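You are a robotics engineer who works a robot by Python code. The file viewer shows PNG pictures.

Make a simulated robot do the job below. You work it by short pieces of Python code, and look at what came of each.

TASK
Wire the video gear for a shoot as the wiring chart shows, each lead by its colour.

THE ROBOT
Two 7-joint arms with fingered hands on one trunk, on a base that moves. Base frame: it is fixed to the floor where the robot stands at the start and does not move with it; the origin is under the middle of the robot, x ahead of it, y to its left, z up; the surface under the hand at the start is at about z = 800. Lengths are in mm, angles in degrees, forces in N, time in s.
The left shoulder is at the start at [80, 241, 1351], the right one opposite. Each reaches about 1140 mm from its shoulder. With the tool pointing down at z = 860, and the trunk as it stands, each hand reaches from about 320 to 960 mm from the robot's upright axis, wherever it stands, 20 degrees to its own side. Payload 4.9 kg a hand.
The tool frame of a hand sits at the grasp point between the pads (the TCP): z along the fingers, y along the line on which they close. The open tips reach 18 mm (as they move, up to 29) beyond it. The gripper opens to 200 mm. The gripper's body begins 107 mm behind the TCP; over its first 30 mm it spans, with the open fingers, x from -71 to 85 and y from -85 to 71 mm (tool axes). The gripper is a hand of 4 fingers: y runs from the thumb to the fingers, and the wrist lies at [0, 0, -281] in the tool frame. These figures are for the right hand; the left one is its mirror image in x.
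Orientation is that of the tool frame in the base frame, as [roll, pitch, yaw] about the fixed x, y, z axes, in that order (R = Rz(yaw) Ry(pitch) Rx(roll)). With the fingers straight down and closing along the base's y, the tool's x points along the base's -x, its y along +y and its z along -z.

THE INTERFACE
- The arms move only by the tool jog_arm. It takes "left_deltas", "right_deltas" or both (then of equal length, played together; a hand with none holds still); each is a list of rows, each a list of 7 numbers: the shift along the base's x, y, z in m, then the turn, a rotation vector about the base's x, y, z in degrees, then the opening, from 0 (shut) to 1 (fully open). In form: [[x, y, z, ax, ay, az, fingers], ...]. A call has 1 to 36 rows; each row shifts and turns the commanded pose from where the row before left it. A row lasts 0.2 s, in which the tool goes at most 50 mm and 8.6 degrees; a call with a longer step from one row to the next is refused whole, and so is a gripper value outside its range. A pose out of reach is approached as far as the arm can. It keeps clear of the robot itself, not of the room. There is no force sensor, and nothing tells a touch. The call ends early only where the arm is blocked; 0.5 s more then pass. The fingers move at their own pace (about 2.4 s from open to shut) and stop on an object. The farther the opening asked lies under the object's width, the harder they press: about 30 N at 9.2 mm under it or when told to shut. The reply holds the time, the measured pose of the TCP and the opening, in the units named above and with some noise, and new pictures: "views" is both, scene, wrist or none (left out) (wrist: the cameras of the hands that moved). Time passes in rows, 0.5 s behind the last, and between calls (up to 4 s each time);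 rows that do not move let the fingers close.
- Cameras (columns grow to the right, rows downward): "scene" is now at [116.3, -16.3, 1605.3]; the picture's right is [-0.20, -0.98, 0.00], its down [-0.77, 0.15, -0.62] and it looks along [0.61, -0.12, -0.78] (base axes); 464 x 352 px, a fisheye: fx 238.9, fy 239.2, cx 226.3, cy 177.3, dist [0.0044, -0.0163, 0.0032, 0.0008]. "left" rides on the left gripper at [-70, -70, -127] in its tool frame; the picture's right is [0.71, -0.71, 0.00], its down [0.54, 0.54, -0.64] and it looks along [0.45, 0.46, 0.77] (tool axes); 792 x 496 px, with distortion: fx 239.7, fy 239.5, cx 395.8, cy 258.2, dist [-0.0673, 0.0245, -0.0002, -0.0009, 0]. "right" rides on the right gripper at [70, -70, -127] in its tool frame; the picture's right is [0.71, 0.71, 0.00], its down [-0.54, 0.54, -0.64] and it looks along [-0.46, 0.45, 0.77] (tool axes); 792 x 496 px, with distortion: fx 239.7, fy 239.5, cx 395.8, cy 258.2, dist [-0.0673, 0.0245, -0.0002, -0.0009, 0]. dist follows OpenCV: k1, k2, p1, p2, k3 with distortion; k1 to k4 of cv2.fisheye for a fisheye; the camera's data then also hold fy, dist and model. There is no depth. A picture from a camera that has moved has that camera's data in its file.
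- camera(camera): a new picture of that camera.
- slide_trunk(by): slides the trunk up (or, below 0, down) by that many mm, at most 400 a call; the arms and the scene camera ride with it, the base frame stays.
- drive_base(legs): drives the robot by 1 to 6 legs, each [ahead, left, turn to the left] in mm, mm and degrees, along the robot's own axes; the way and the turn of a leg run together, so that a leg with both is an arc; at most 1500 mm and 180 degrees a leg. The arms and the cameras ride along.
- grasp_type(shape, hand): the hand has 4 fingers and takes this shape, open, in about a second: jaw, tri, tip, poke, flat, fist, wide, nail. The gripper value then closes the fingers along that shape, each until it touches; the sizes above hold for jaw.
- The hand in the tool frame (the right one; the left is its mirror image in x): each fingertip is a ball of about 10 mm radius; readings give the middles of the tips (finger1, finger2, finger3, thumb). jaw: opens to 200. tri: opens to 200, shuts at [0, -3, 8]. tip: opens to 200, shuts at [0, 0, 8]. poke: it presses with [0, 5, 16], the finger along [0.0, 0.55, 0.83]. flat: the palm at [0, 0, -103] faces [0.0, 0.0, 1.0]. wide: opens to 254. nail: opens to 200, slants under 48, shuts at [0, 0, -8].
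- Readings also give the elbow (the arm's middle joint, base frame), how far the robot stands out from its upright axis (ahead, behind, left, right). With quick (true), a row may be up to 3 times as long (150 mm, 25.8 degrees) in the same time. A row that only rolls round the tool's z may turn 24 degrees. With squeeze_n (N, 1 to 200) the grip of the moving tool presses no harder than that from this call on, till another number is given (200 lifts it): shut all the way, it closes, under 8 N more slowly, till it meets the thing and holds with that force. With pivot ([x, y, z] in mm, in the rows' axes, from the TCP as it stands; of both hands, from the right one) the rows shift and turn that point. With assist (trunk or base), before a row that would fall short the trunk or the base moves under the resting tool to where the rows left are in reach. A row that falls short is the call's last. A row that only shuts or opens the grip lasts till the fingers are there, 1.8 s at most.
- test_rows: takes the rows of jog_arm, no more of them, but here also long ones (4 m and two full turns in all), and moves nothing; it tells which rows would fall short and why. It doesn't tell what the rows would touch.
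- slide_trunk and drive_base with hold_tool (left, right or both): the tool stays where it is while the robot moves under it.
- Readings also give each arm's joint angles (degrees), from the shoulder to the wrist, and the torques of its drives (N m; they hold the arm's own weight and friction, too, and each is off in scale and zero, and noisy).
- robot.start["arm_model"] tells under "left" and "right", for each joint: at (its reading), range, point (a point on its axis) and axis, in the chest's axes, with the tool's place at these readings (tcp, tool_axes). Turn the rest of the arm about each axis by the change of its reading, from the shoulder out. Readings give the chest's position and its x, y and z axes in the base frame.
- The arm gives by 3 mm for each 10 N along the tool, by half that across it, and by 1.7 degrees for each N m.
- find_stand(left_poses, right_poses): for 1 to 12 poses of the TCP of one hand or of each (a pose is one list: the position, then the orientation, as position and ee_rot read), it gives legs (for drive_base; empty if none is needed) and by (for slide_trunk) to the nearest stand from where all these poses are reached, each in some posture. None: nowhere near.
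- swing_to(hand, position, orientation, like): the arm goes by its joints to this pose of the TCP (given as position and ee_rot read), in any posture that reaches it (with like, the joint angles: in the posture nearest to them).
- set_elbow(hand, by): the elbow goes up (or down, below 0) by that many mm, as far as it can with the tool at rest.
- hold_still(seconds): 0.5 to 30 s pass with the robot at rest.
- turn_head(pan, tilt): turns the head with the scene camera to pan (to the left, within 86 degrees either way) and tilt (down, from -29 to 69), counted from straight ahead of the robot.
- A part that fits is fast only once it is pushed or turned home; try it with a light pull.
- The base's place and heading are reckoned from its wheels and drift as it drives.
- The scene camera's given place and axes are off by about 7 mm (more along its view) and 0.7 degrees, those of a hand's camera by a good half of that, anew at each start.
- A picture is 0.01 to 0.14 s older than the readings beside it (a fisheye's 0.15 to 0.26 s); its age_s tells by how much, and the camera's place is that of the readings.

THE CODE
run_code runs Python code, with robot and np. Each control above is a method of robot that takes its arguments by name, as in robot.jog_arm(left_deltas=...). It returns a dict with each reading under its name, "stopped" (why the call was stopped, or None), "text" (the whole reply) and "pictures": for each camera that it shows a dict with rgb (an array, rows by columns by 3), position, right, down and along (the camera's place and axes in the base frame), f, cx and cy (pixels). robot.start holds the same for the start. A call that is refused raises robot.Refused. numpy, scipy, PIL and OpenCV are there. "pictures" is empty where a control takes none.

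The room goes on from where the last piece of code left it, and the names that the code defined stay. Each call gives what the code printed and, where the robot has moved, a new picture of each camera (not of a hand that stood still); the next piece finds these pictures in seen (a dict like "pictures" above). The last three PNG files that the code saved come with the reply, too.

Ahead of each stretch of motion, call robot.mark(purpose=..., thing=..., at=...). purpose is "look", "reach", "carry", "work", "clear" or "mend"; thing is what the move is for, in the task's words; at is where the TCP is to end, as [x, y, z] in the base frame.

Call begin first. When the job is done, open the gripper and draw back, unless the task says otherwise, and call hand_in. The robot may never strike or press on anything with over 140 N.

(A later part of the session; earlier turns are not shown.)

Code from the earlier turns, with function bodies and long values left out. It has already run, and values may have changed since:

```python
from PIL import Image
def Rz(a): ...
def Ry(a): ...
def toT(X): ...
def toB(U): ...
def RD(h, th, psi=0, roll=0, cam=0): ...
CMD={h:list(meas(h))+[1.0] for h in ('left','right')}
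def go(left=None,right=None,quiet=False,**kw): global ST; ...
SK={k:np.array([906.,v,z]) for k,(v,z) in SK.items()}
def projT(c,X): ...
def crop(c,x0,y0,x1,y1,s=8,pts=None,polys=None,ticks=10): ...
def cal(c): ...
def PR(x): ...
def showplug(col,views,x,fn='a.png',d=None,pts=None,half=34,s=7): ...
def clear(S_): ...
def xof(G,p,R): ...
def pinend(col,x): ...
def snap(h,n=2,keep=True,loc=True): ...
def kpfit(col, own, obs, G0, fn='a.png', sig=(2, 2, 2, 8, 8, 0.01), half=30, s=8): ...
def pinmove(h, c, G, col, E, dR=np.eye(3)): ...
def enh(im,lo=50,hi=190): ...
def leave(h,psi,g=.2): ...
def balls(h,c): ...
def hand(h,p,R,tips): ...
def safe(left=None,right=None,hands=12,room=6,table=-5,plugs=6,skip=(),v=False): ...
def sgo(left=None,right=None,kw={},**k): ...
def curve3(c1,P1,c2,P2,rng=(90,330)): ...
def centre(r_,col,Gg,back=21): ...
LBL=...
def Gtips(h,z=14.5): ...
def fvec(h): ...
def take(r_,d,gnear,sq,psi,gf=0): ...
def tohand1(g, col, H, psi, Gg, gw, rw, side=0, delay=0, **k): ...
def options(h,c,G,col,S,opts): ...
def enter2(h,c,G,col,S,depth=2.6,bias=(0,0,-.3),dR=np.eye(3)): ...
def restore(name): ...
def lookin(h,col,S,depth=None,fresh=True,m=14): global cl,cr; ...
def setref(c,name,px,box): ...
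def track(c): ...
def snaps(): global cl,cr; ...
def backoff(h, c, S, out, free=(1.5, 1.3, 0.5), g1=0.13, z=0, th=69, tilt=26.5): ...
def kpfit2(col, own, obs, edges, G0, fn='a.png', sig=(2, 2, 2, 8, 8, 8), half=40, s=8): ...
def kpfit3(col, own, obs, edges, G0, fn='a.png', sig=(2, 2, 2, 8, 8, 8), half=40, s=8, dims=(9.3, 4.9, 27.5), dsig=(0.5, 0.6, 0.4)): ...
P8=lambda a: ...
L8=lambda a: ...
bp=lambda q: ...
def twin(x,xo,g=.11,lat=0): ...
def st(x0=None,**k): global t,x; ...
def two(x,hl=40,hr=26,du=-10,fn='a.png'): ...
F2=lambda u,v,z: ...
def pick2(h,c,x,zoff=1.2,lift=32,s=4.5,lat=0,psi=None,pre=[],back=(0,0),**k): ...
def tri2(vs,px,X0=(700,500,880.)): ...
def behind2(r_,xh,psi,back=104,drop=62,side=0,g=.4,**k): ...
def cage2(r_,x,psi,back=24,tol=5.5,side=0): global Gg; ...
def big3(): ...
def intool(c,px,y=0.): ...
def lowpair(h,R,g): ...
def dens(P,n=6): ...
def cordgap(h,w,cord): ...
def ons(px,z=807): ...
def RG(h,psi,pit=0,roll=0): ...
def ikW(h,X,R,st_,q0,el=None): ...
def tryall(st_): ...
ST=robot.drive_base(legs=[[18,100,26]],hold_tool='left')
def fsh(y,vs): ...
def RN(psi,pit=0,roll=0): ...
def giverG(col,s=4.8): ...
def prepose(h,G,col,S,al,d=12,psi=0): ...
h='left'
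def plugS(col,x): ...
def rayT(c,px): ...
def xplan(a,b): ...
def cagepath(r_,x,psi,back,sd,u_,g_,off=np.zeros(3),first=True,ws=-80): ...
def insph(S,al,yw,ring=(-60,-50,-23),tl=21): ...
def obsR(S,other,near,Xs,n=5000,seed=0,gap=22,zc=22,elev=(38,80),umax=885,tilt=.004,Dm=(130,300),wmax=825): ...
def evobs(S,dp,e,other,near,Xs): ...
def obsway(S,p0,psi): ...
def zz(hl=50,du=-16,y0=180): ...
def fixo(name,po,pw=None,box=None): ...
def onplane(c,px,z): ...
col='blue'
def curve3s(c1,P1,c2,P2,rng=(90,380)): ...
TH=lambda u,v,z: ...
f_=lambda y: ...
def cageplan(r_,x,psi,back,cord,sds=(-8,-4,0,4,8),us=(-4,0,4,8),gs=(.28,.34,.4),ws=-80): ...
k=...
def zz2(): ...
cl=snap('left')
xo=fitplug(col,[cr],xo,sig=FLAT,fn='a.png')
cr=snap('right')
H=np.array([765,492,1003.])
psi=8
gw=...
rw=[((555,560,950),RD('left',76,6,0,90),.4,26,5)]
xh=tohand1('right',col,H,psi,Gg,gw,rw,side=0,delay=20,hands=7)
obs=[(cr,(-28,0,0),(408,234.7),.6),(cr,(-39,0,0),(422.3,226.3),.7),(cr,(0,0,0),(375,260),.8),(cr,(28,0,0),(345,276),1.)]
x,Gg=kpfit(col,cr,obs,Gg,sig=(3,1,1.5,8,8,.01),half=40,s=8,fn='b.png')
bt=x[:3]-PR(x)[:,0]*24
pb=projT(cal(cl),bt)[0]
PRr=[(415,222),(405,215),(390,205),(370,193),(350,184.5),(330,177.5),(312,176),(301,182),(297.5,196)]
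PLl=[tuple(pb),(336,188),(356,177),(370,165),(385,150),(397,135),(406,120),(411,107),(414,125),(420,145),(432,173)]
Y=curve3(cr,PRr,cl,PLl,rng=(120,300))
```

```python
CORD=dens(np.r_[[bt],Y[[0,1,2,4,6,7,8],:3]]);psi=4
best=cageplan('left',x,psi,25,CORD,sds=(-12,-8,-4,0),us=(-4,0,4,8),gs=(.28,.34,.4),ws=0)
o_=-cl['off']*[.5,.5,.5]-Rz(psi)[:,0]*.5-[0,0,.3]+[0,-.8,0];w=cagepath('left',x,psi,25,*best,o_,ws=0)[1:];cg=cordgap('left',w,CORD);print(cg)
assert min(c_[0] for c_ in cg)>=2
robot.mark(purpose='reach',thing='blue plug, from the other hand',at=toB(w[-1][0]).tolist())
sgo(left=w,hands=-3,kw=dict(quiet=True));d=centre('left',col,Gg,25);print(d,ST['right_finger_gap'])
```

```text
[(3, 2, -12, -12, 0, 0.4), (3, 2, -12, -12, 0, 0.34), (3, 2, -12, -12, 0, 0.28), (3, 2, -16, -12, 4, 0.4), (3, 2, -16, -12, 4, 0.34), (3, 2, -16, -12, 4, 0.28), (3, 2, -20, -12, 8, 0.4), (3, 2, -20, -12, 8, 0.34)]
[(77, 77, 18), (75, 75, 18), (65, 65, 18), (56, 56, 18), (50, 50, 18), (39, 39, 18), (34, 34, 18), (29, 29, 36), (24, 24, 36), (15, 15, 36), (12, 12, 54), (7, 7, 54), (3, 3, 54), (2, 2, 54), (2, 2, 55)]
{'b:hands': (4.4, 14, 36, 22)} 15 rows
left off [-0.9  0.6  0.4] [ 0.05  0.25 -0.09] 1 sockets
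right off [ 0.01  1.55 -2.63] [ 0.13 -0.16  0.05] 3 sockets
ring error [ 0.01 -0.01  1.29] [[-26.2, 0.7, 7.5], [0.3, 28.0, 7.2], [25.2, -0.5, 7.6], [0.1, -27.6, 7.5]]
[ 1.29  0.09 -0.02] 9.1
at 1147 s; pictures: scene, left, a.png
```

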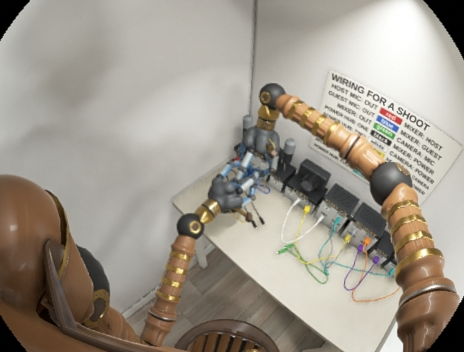

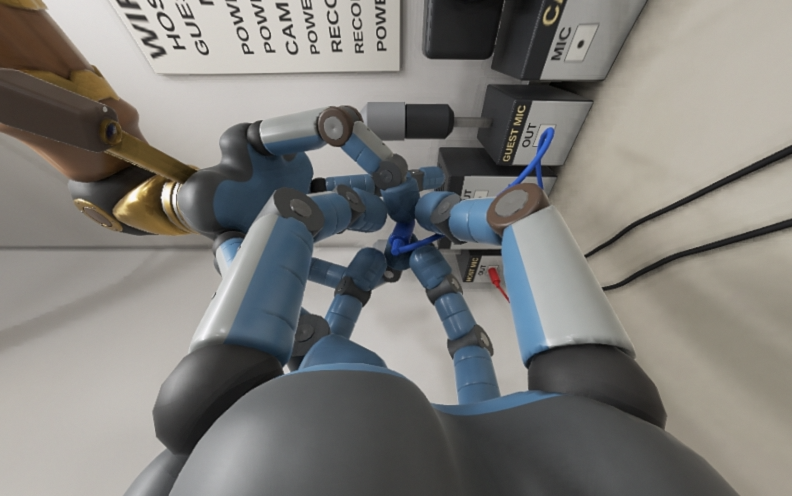

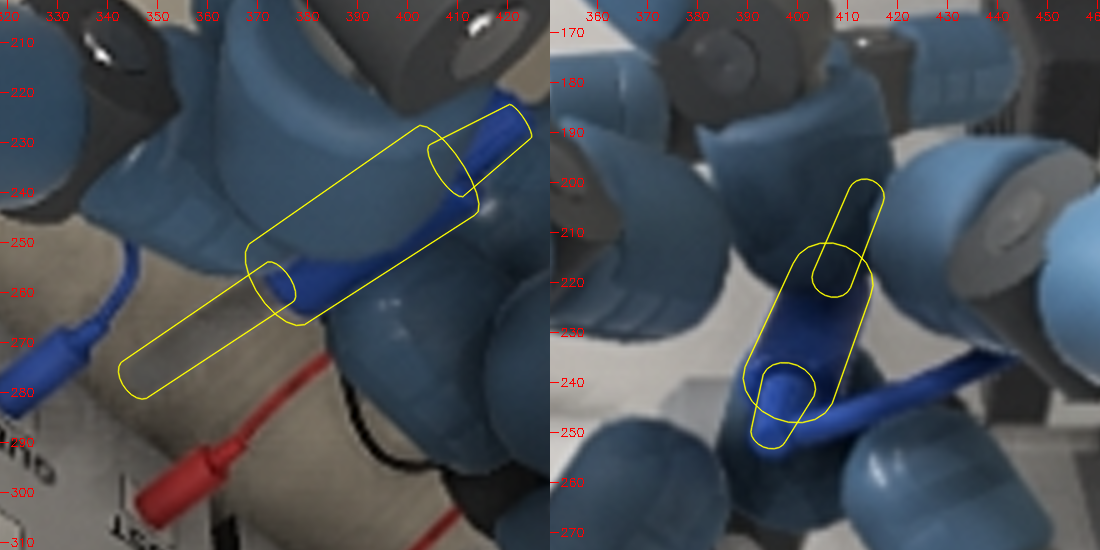

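```python
t=take('left',d*.6+[0,0,-2.],.135,10,psi,0);rr_=np.hypot(t[:,0],t[:,1]);print(rr_)
assert min(rr_[0]+rr_[2],rr_[1]+rr_[3])<35
wl=leave('right',psi+4);robot.mark(purpose='clear',thing=col+' plug, handed over',at=toB(wl[-1][0]).tolist())
go(right=wl,squeeze_n=200);t=np.array(ST['left_fingertips']);print('cage',t.tolist(),np.hypot(t[:,0],t[:,1]));Gc=Gtips('left',18.5)
cl=snap('left',3);cr=snap('right',3);showplug(col,[cr,cl],xof(Gc,*cl['tcp']),half=40,s=8)
S=Sx=SK['gmic'];oth=insph(S,12.5,0);near=oth[:len(oth)//3*2];Xs=[S+[-4,0,0],S+[-20,0,4],S+[-32,0,7]]
for dp,e in (((-150,-82,131),(61,28,45)),((-152,-82,124),(61,28,45))): evobs(S,dp,e,oth,near,Xs)
```

```text
cage [[-16.3, 0.7, 7.8], [-2.0, 16.3, 10.3], [16.4, -1.8, 7.1], [-0.1, -13.8, 7.6]]
[16.32 16.42 16.5  13.8 ]
right pos [ 805.59  499.97 1051.9 ] err [-1.98  1.98  0.41] rot [ 0.21 -0.07 -0.05] gap 38.6 q [   2.3   80.9  -77.2   61.3   90.1 -100.   -13.5] el [ 778.51  103.95 1288.1 ]
cage [[-14.2, 0.5, 7.9], [-0.9, 14.8, 10.2], [14.2, -1.5, 6.2], [0.5, -13.2, 9.0]] [14.21 14.83 14.28 13.21]
left off [-0.21  1.03 -0.65] [ 0.03  0.21 -0.07] 2 sockets
right off [-2.08  1.82 -0.25] [ 0.17 -0.18  0.02] 3 sockets
(-150, -82, 131) (61, 28, 45) px [108.  75.] mm [2.7 1.6 1.7] cam [ -74. -223.  137.] free 21 4 gap 32 (48, 'lens') [ 42.  49. -78.  98.  91. -73. -92.] 0.0
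(-152, -82, 124) (61, 28, 45) px [106.  85.] mm [2.7 1.5 1.7] cam [ -76. -223.  130.] free 19 4 gap 28 (48, 'hub') [ 42.  48. -78.  98.  91. -74. -92.] 0.0
at 1150 s; pictures: scene, right, left, a.png
```

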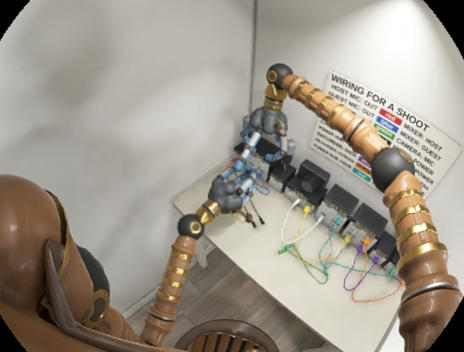

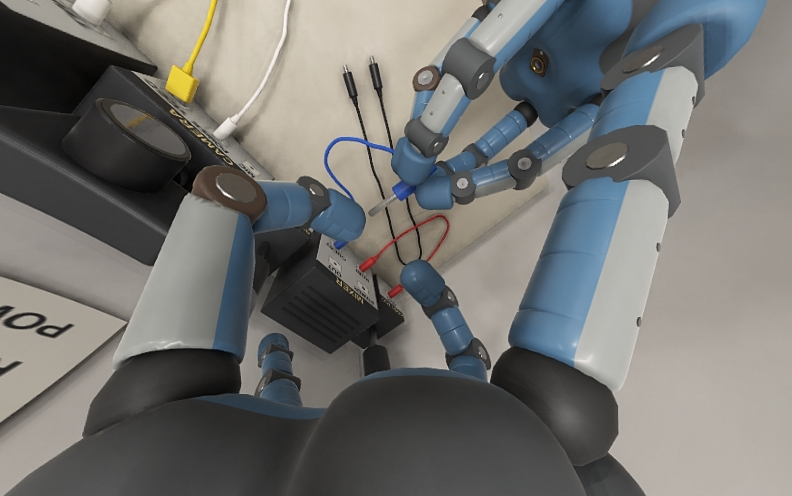

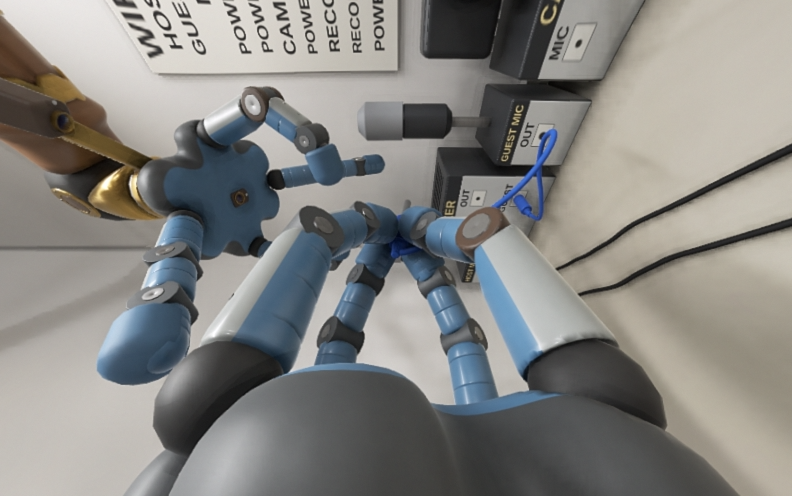

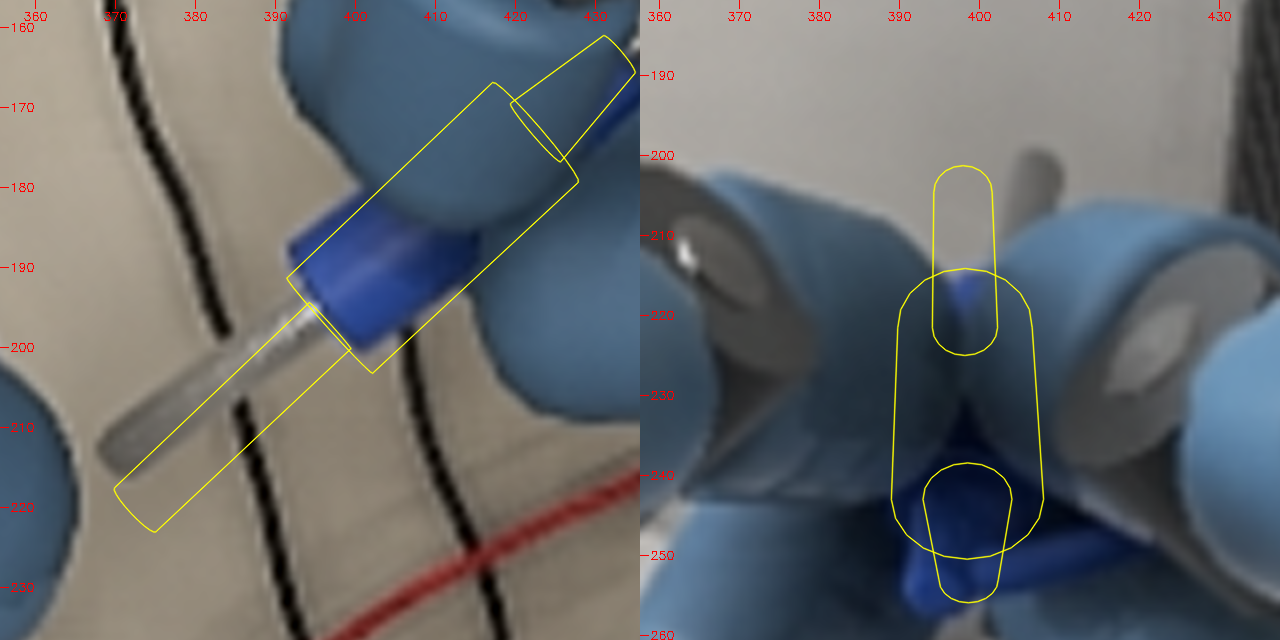

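```python
obs=[(cr,(0,0,0),(396.2,193.5),.7),(cr,(28,0,0),(369.3,214),1.),(cl,(24.9,0,0),(407.2,202.4),.6),(cl,(-39,0,0),(394,254),1.2)]
x,G=kpfit(col,cl,obs,Gc,sig=(3,1.5,1.5,8,8,.01),half=40,s=8,fn=None);print((balls('left',cl)-x[:3])@PR(x))
EXCL={'gmic'};gw,ob_=obsway(S,CMD['right'][0],psi)
pe,Re_=pinmove('left',cl,G,col,S+[-10,0,.5],Rz(-x[3]*1)@Rz(psi)@Ry(8.5)@Rz(-psi));print(pe,xof(G,pe,Re_),clear(hand('left',pe,Re_,t))['table'])
wr=[(None,None,None)]*3+[((735,485,955),RD('left',87,4,0,90),None,16,4),((745,476,900),RD('left',83,4,0,90),None,16,5),(pe+[-34,0,22],Ry(1)@Re_,None,16,5)]
for k in range(5):
    try: safe(left=wr,right=[(None,None,None)]*(2*k)+gw,room=3);break
    except RuntimeError as e:
        print(e)
        if 'hands' not in str(e) or k==4: raise
robot.mark(purpose='carry',thing='blue lead to '+LBL['gmic'],at=toB(pe).tolist())
go(left=wr,right=[(None,None,None)]*(2*k)+gw);Gc=G
cr=snap('right',4);cl=snap('left',4);cs=snap('scene');big3()
```

```text
res [-0.45  0.16  0.03 -0.39 -0.17  0.31 -0.04  0.15] plug [ 765.81  494.55 1000.14   -0.48   -9.77    0.04] 
 in hand: centre [ 0.22 -0.54 17.88] axis [  6.38 -17.11  98.32] pin end [ 2.9  -7.73 59.17] | pin at [807.19 494.2  993.01]
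[[-10.9  -10.2    9.25]
 [-10.24   9.44  10.07]
 [-10.42   8.28 -12.47]
 [ -6.54  -9.41 -10.38]]
[839.29 466.78 857.08] [856.85 467.93 853.91  -0.1  -18.04  -0.67] (np.float64(3.1036513502775733), 48)
{'r:mic2': (-2.0, 2, 36)} 18 rows
{('r', 'mic2'): (-2.0, 2, 36)}
Traceback (most recent call last):
  File "code621", line 7, in <module>
    try: safe(left=wr,right=[(None,None,None)]*(2*k)+gw,room=3);break
         ~~~~^^^^^^^^^^^^^^^^^^^^^^^^^^^^^^^^^^^^^^^^^^^^^^^^^^
  File "code151", line 33, in safe
    if bad: raise RuntimeError(str(bad))
            ^^^^^^^^^^^^^^^^^^^^^^^^^^^^
RuntimeError: {('r', 'mic2'): (-2.0, 2, 36)}
at 1150 s; pictures: scene
```

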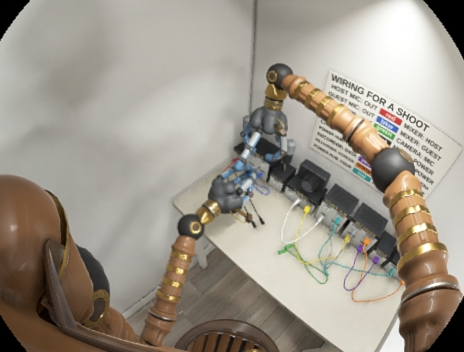

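```python
p0=CMD['right'][0];pL,RL=ob_
gw=[(p0+[-26,-2,24],RG('right',psi+14,-9),None,16),((752,455,1088),RG('right',30,2,12),None,22),((748,pL[1]-55,1062),RG('right',48,16,30),None,24),(pL+[0,-42,40],RG('right',57,25,42),None,20),(pL,RL,None,15)]
for k in range(5):
    try: safe(left=wr,right=[(None,None,None)]*(2*k)+gw,room=5);break
    except RuntimeError as e:
        print(e)
        if 'hands' not in str(e) or k==4: raise
robot.mark(purpose='carry',thing='blue lead to '+LBL['gmic'],at=toB(pe).tolist())
go(left=wr,right=[(None,None,None)]*(2*k)+gw);Gc=G
cr=snap('right',4);cl=snap('left',4);cs=snap('scene');big3()
```

```text
{'r:mic2': (21.7, 0, 44)} 19 rows
left pos [806.77 469.56 878.8 ] err [ 1.49  2.78 -0.28] rot [-0.04 -0.08 -0.07] gap 7.1 q [  4.7 -11.6  -9.3 110.5  41.  -24.7   2. ] el [139.3 300.6 902.7]
right pos [754.73 385.15 970.2 ] err [-1.79 -1.67 -0.35] rot [ 0.3   0.13 -0.26] gap 38.7 q [ 43.1  51.2 -80.4  99.8  92.9 -70.9 -91.1] el [ 733.2  -175.13 1070.4 ]
right off [-3.   -1.67 -0.67] [ 0.35  0.15 -0.22] 1 sockets
left off [ 1.37  1.89 -0.79] [-0.02 -0.09 -0.07] 1 sockets
at 1155 s; pictures: scene, right, left, a.png, b.png, c.png
```

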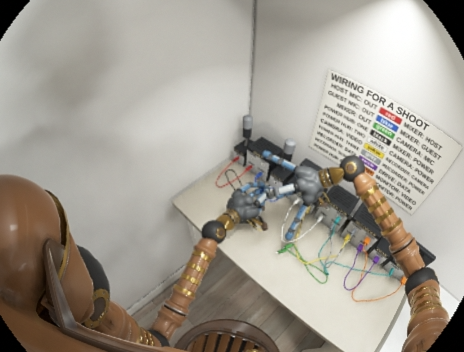

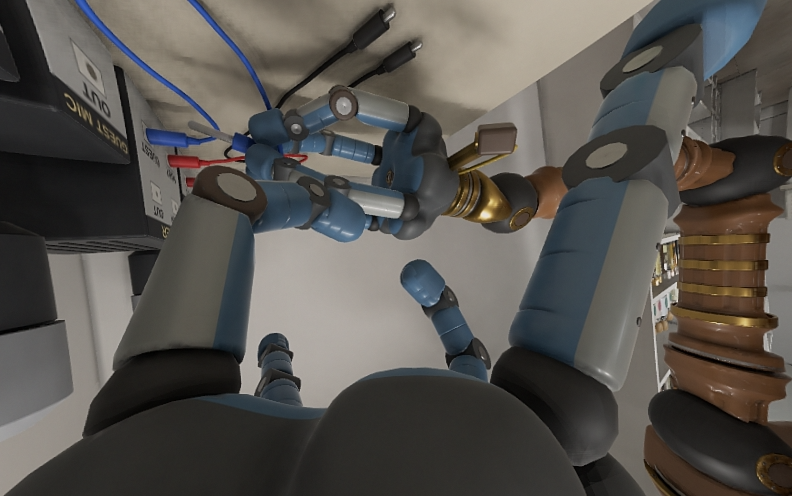

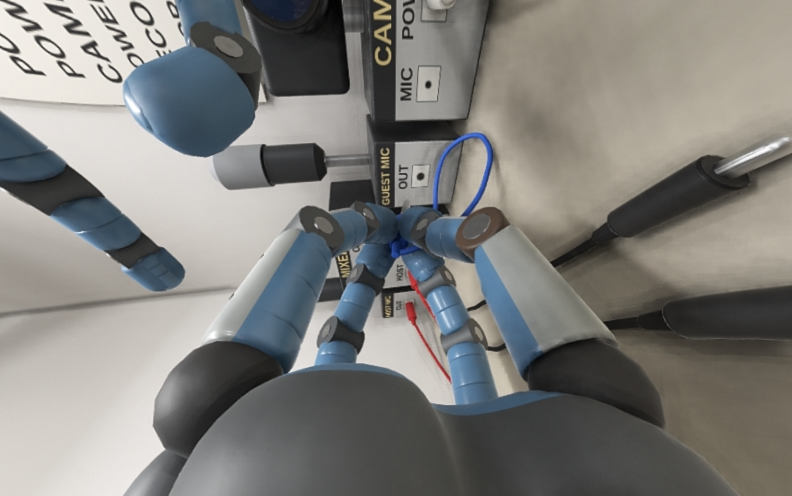

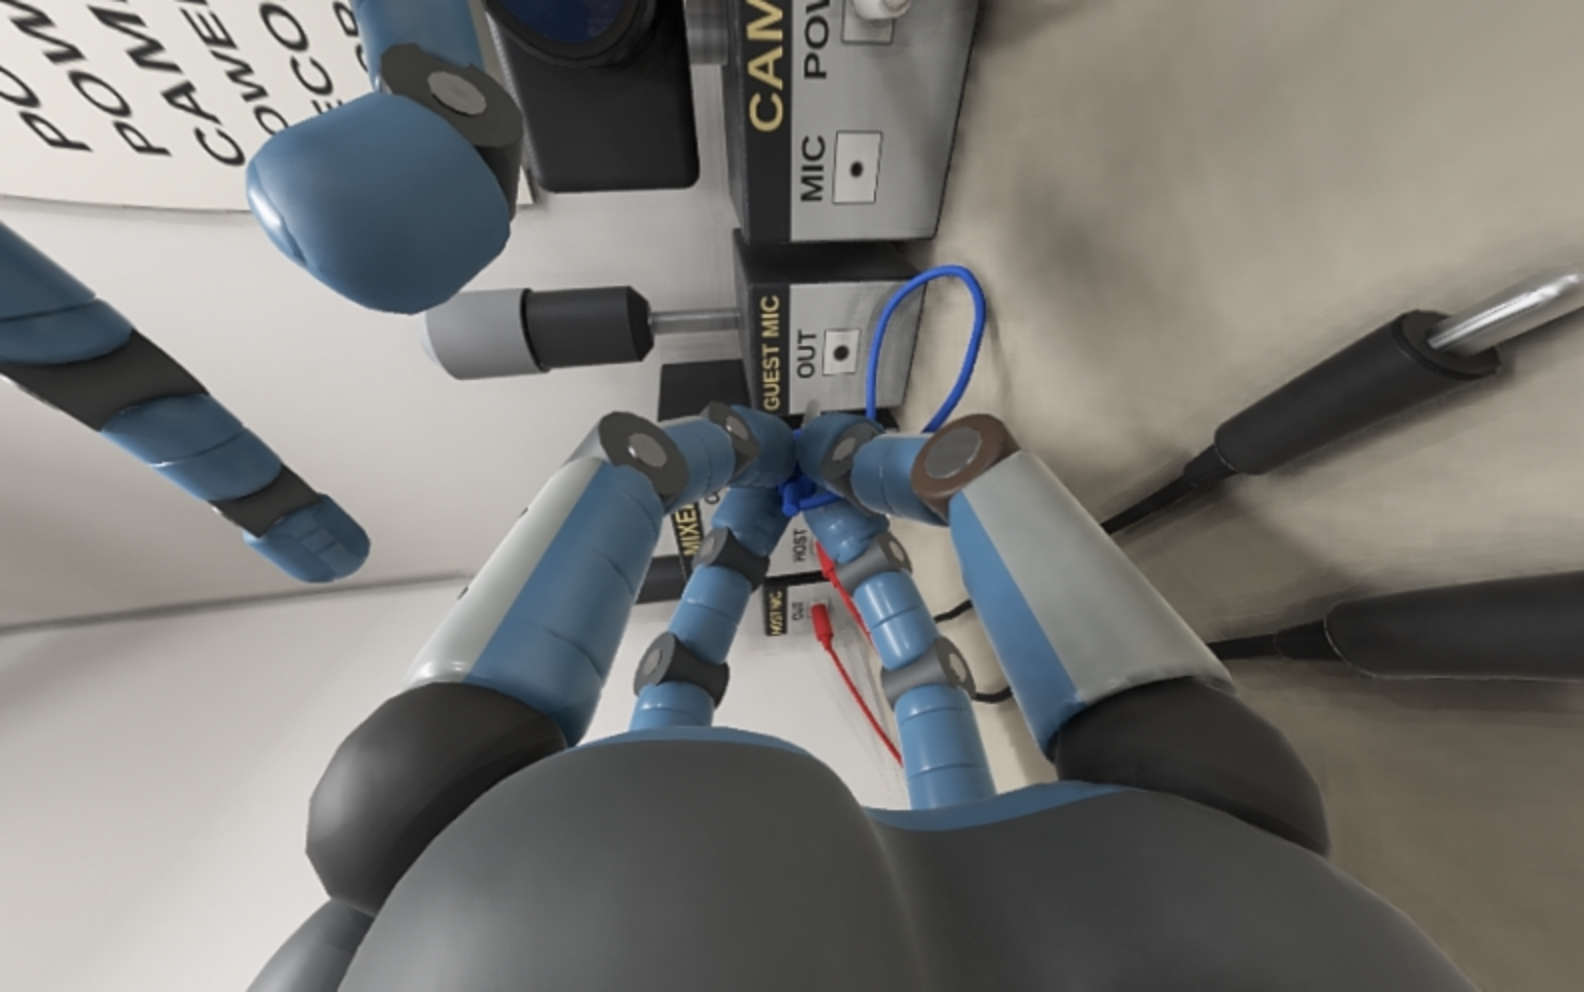

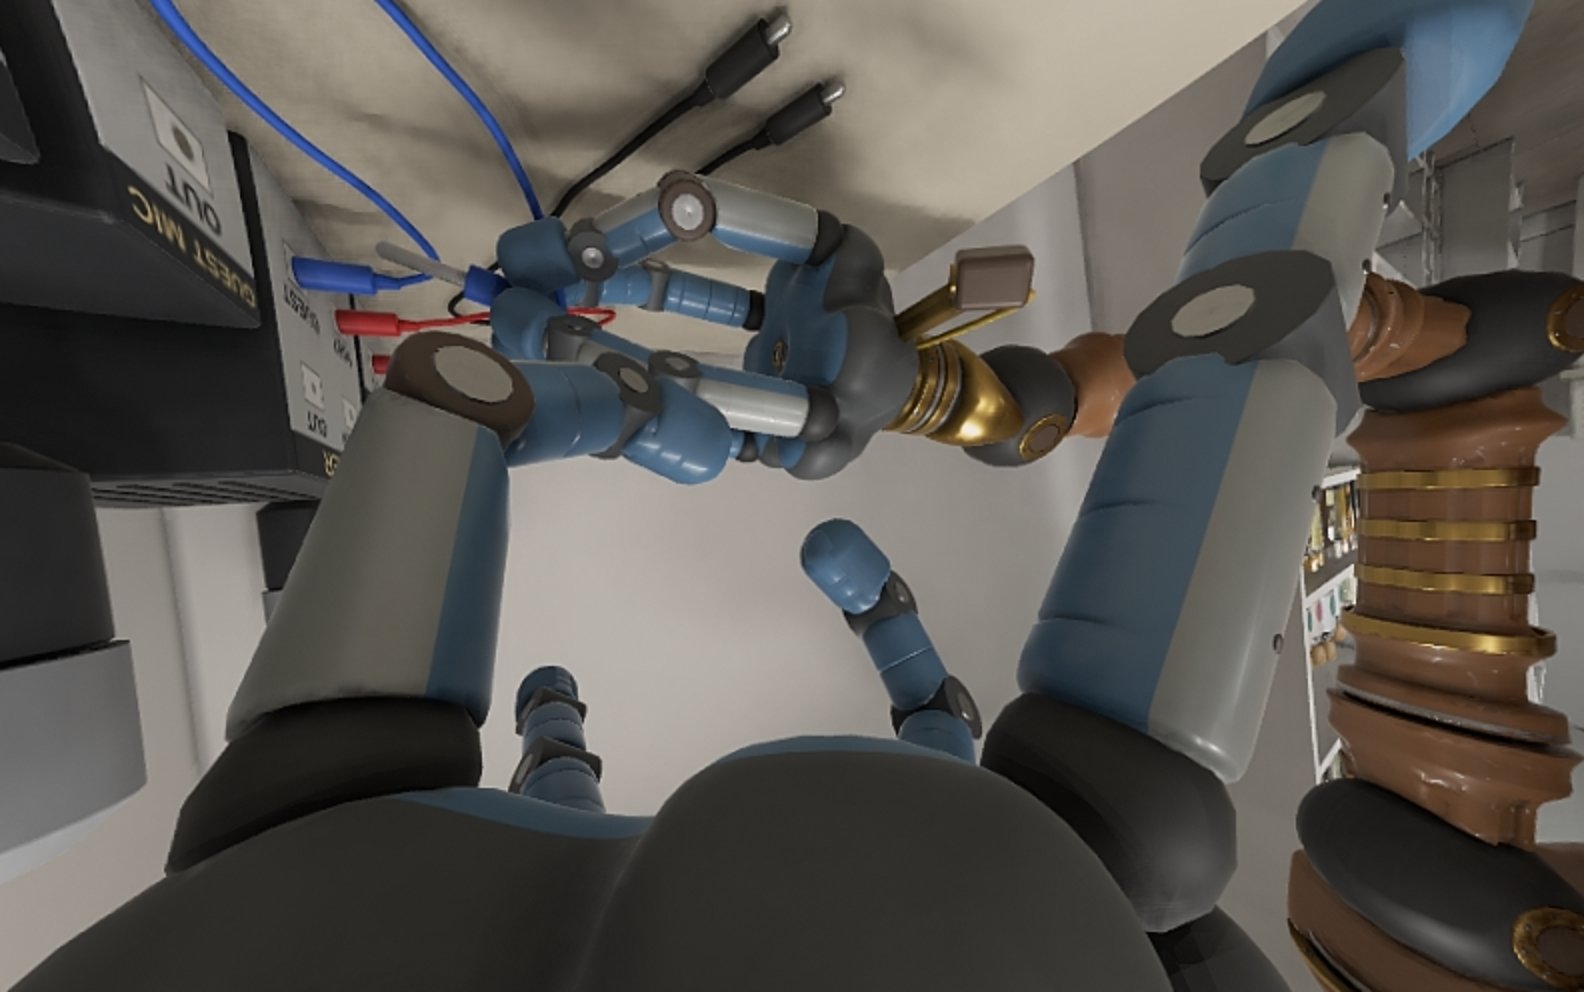

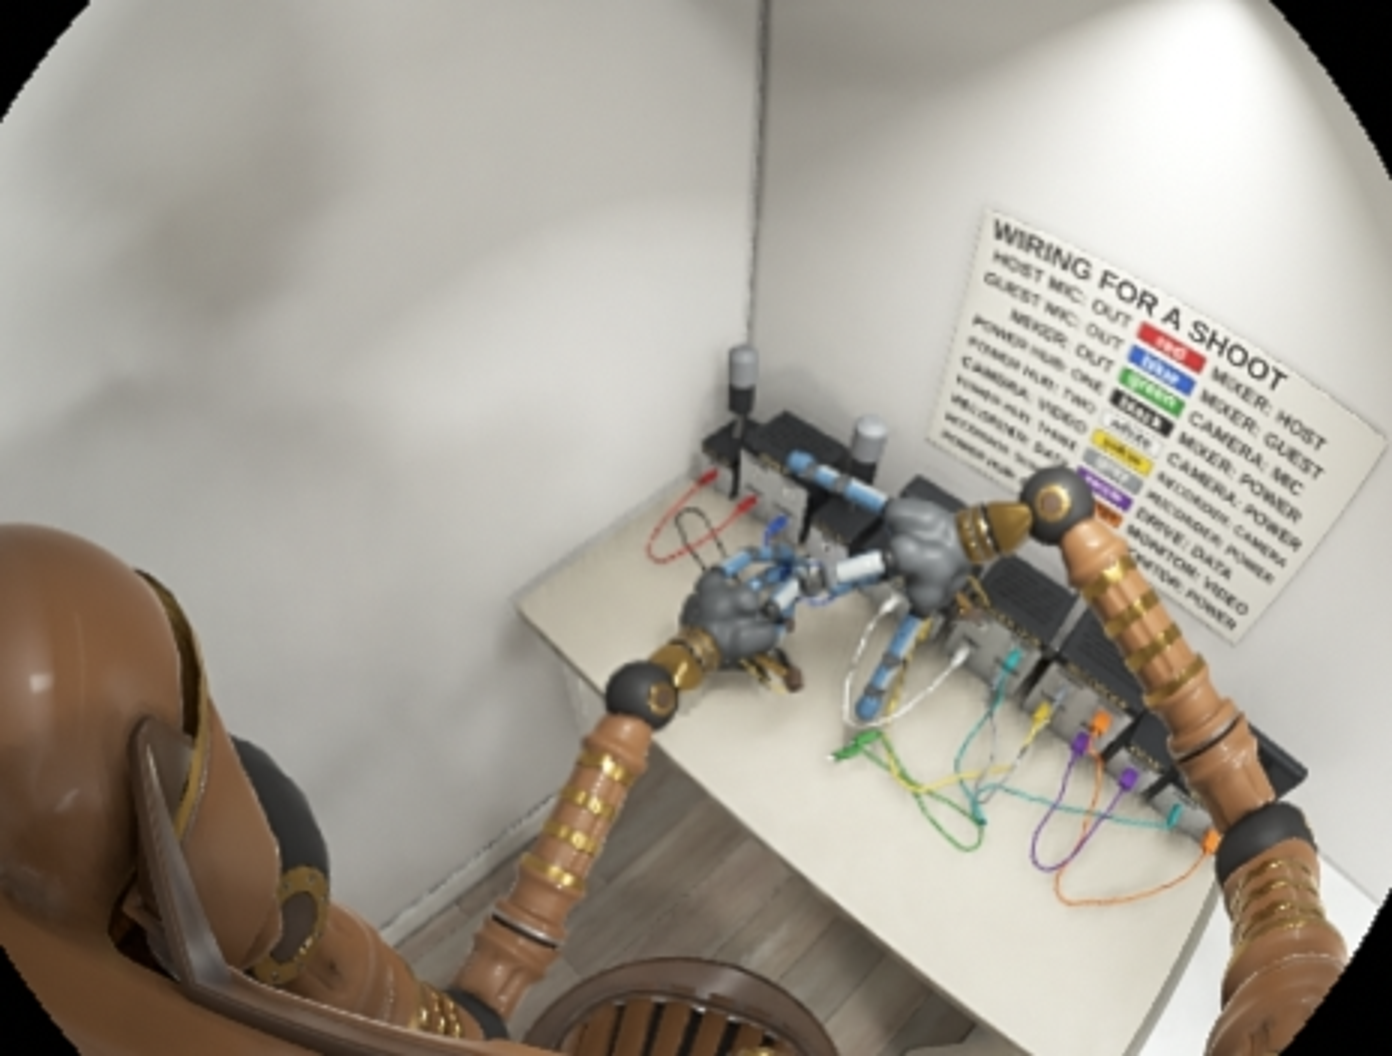

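```python
sgo(left=[(pe+[-1,-.8,0],Re_,None,12,2)],room=3,table=-2);T0=np.array(ST['left_joint torques'])
cr=snap('right',10);cl=snap('left',8);zz2()
```

```text
{'l:table': (3.1, 3, 48)} 4 rows
left pos [839.35 467.5  853.9 ] err [ 1.07  1.52 -3.18] rot [-0.08  0.25 -0.24] gap 7.1 q [  3.   -7.8  -9.8 103.1  44.5 -20.   -1.2] el [166.55 313.3  898.5 ]
right off [-2.61 -1.23 -0.77] [ 0.32  0.15 -0.14] 1 sockets
left off [ 1.14  1.15 -3.54] [-0.1   0.26 -0.23] 1 sockets
socket px [91.58 72.12] [402.56 196.4 ]
at 1156 s; pictures: scene, left, b.png, c.png
```

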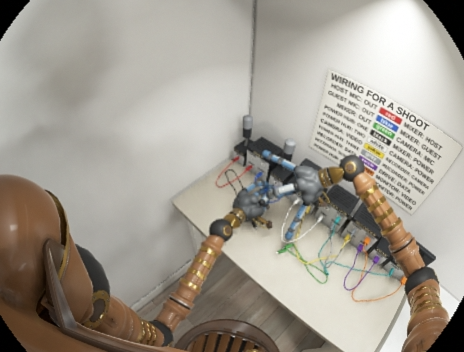

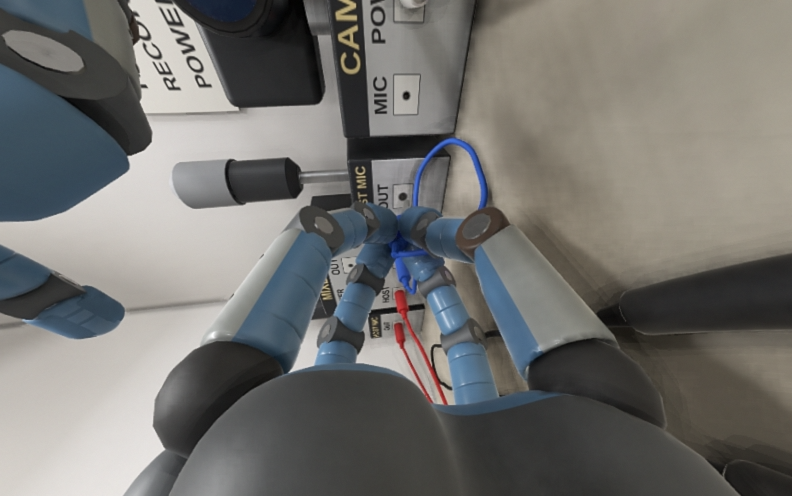

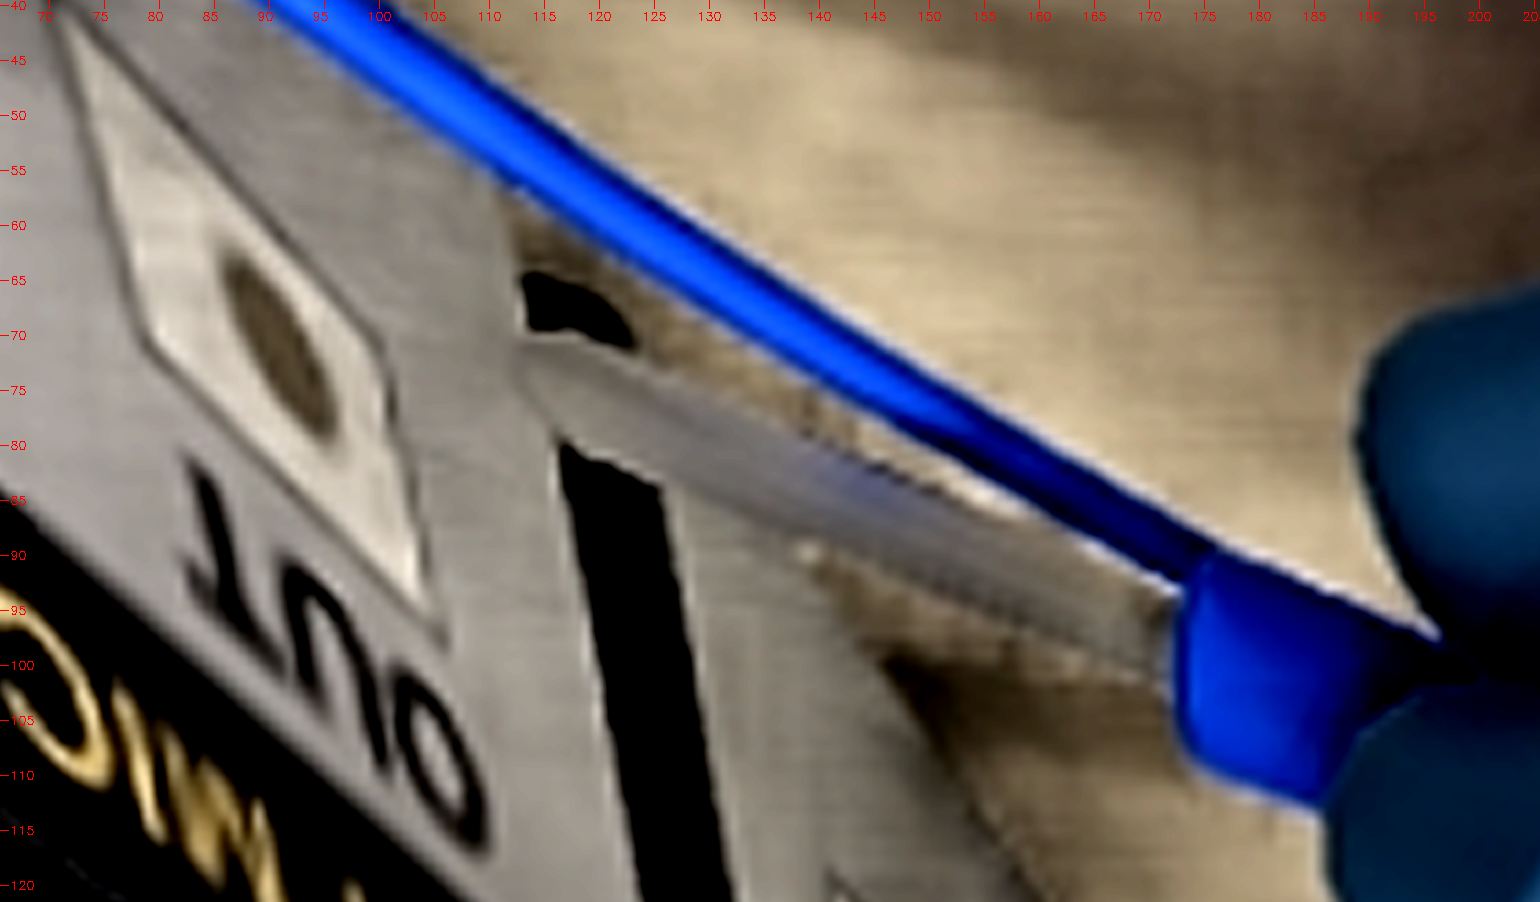

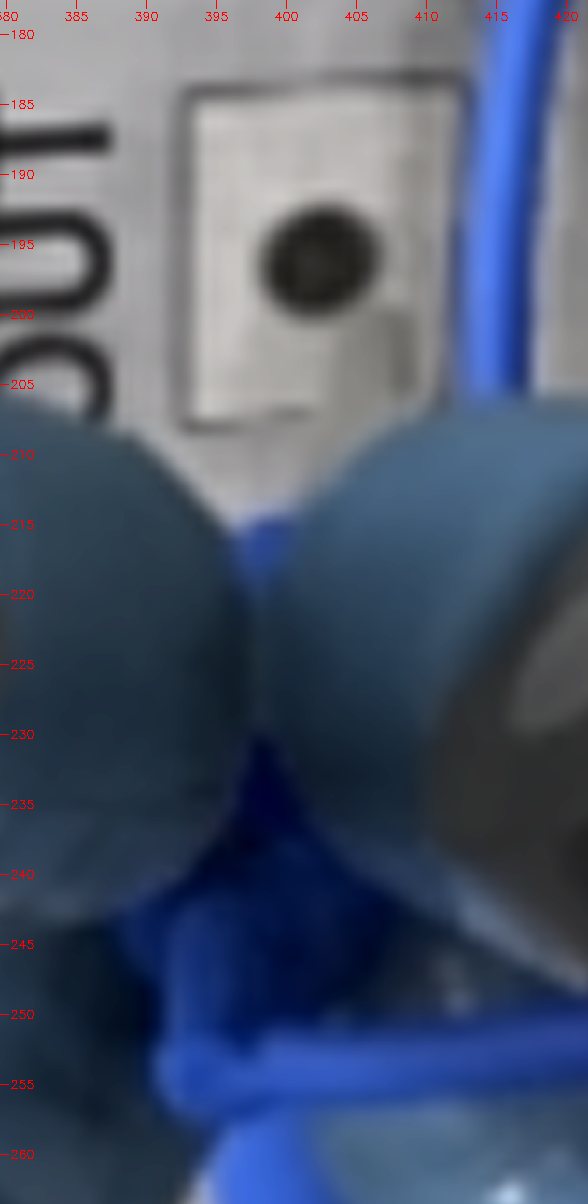

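```python
fixo('gmic',(90.9,71.2),(402.4,196.2),box=(62,75,110,122))
obs=[(cr,0,(175.3,100),.6),(cr,28,(112,72.5),np.array([1.5,.8])),(cl,24.9,(406.2,203),np.array([.4,.7])),(cl,-39,(393.6,254),np.array([.8,1.2]))]
x,G=kpfit2(col,cl,obs,[(cr,(0,0),(120,76.2),.4),(cr,(0,0),(140,85),.4),(cr,(0,0),(165,95.4),.5),(cr,(0,0),(185,103.3),.6)],Gc,sig=(3,2,2,6,8,.01),half=48,s=7,fn='b.png')
print(G[0],G[1][:,0],(balls('left',cl)-x[:3])@PR(x));options(h,cl,G,col,S,[(0,0,0),(0,0,-1),(0,0,-2),(0,3,-1),(0,-3,-1)])
assert abs(x[3])<6 and np.abs(pinend(col,x)-S-[-10,0,-2]).max()<4
robot.mark(purpose='work',thing='blue plug into '+LBL['gmic'],at=toB(CMD[h][0]+[38,0,-10]).tolist())
pa,Ra=pinmove(h,cl,G,col,S+[-2.5,-.2,.5],Rz(-x[3]*.7)@Ry(-1));sgo(left=[(pa,Ra,None,3.5,2.5)],room=2,table=-2,kw=dict(quiet=True));st(hl=56,hr=26,du=-14)
```

```text
off [-2.43 -0.28 -0.83]
off [ 0.77  1.12 -3.57]
res [-1.1 -1.2  2.   0.8  0.1 -0.8 -0.4  1.1 -0.5  0.5  0.3 -0.5] 
plug [856.68 468.42 850.72  -1.46 -18.12  -0.8 ] pin-socket [-9.94 -1.42 -1.89] +- [0.28 0.54 0.32]
[ 0.05 -0.04 17.89] [ 0.05 -0.18  0.98] [[-11.9   -9.35   9.16]
 [-10.3    9.07   9.58]
 [-10.52   7.77 -12.96]
 [ -6.31  -9.83 -10.77]]
(0, 0, 0) table 5.5 48 [863.62 469.91 852.7   -1.2  -17.87  -0.66]
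(0, 0, -1) table 3.7 48 [863.4  469.91 852.    -1.19 -16.87  -0.64]
(0, 0, -2) table 1.9 48 [863.19 469.91 851.3   -1.19 -15.87  -0.62]
(0, 3, -1) table 1.9 66 [863.4  469.26 852.04  -0.28 -16.9    2.49]
(0, -3, -1) table 1.7 48 [863.4  470.56 851.93  -2.1  -16.78  -3.78]
{'l:table': (3.3, 0, 48)} 3 rows
left off [ 1.33 -0.2  -0.83] [ 0.02 -0.07 -0.17] 1 sockets
right off [-2.89 -1.29 -0.77] [ 0.38  0.17 -0.21] 1 sockets
shift [-0.27 -0.14] off [-2.64 -0.38 -0.83]
pin [-1.9 -1.4  3.6] ring [-51.8  -1.7  17.3] tilt 7.4 F [-2.1 -0.9  0.5] r [13.7 14.8 14.3 13.2] table 2.8
at 1157 s; pictures: scene, left, b.png, a.png
```

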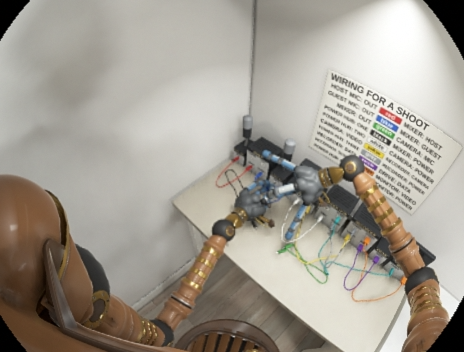

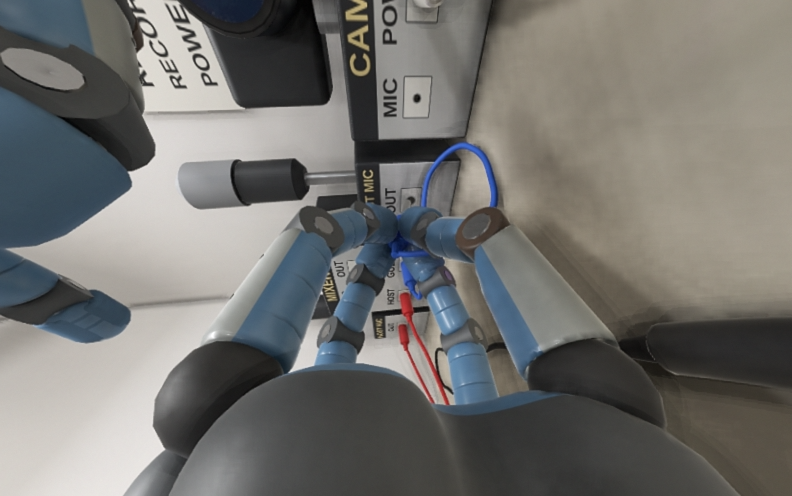

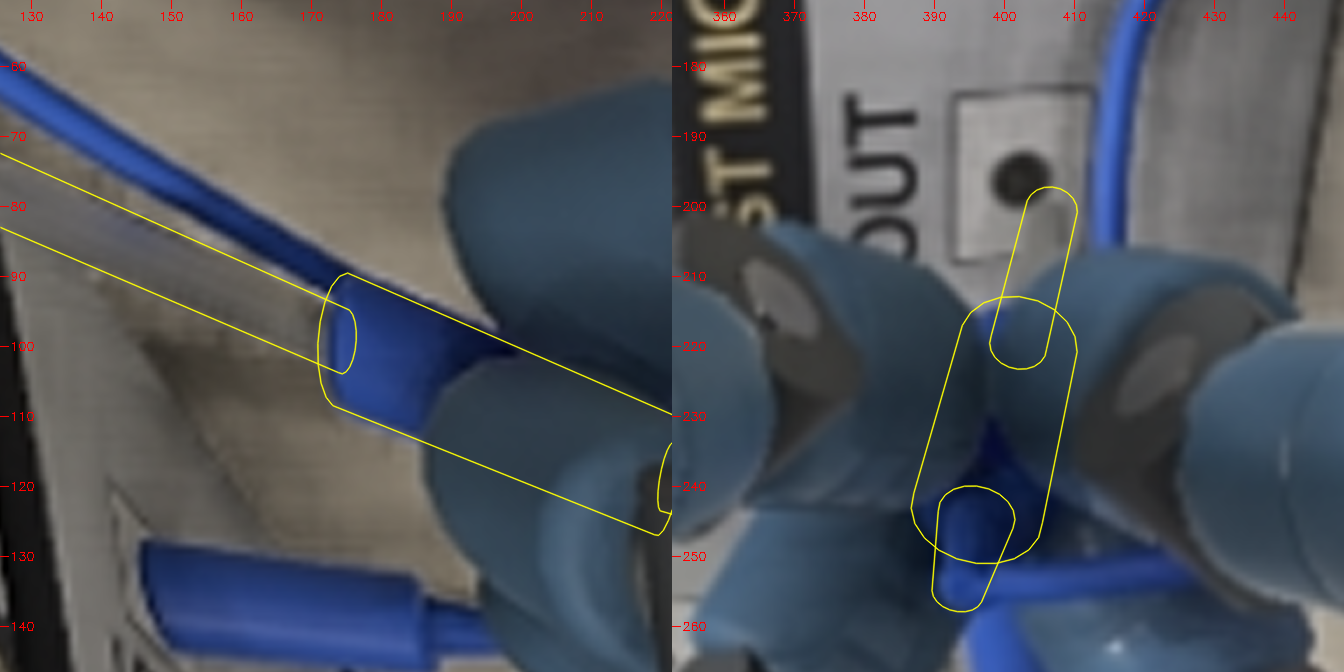

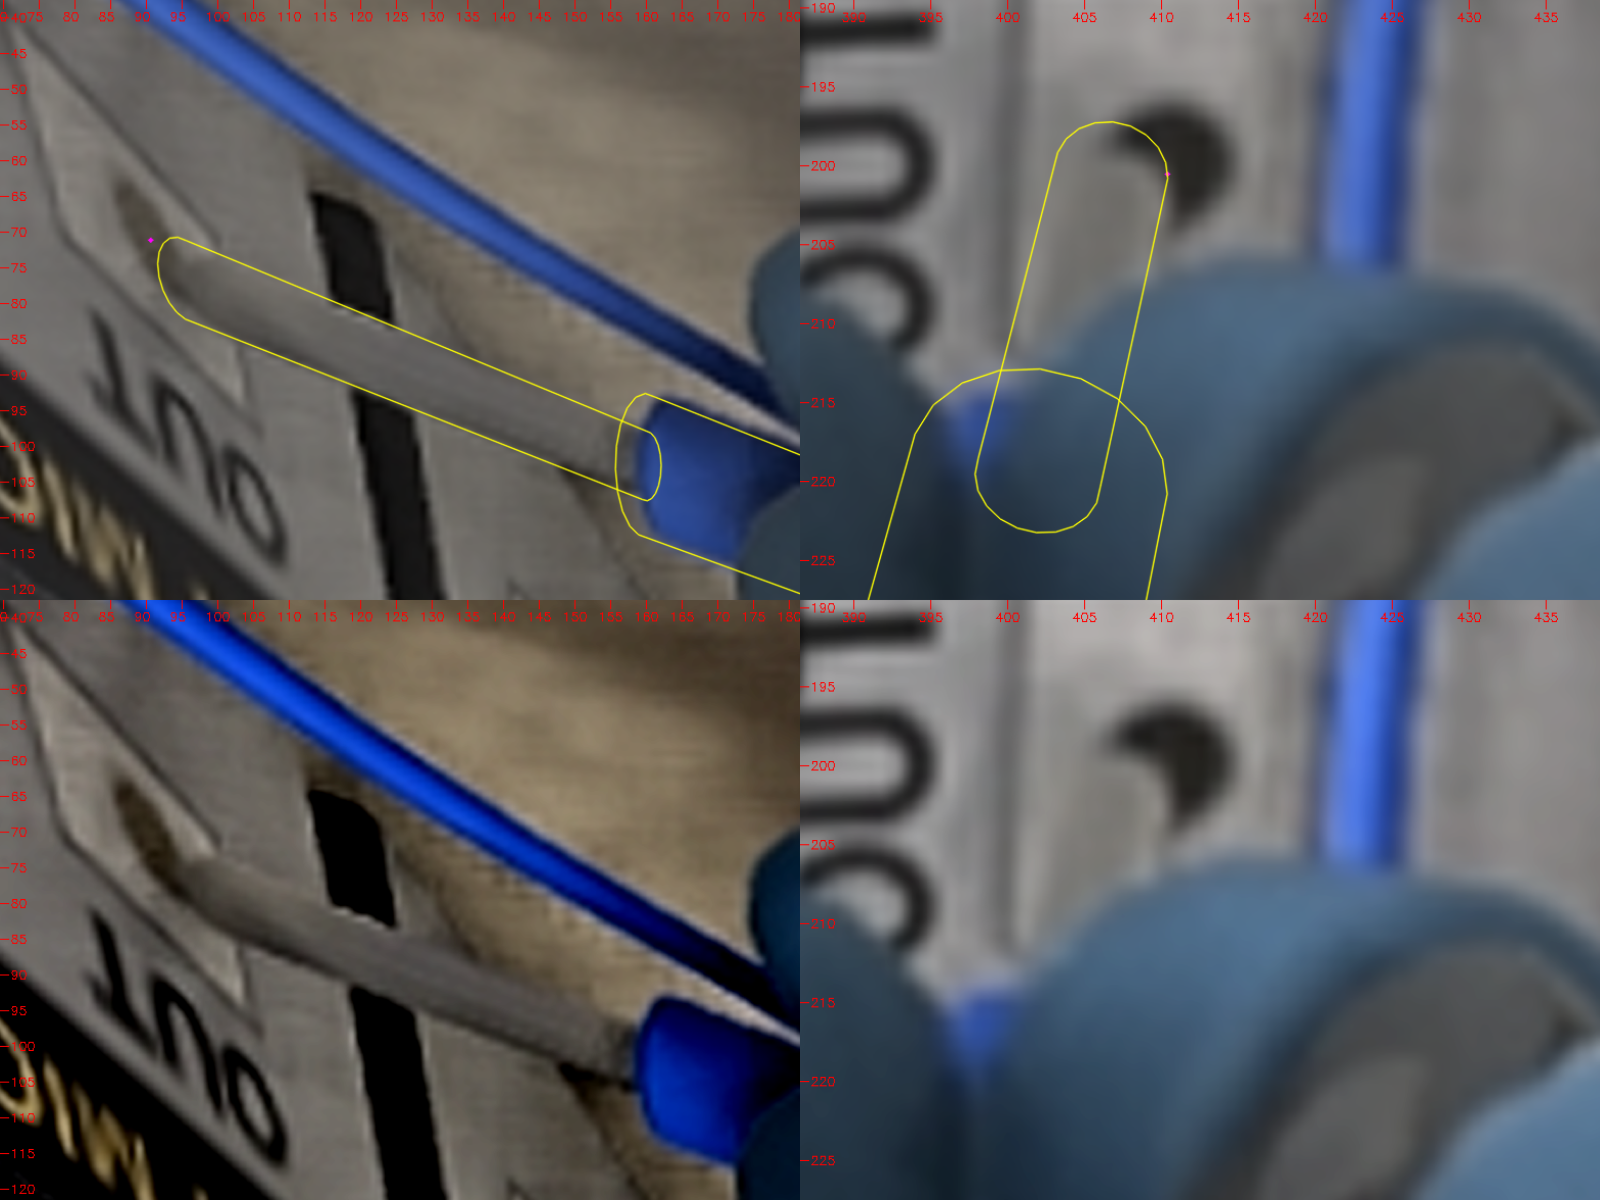

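```python
pa,Ra=pinmove(h,cl,G,col,S+[-1.3,-.4,.6],Ry(.7));go(left=[(pa,Ra,None,1.8,2.5)],quiet=True);st(hl=56,hr=26,du=-14)
```

```text
left off [ 0.99  0.97 -1.7 ] [ 0.04 -0.01 -0.22] 1 sockets
right off [-2.72 -1.26 -0.73] [ 0.32  0.15 -0.19] 1 sockets
shift [0.25 0.32] off [-2.45 -0.25 -0.93]
pin [-1.7  0.7 -0.3] ring [-51.4   0.5  14.1] tilt 8.2 F [-0.9 -0.2 -0.4] r [13.7 14.8 14.3 13.2] table 0.3
at 1158 s; pictures: scene, left, a.png
```

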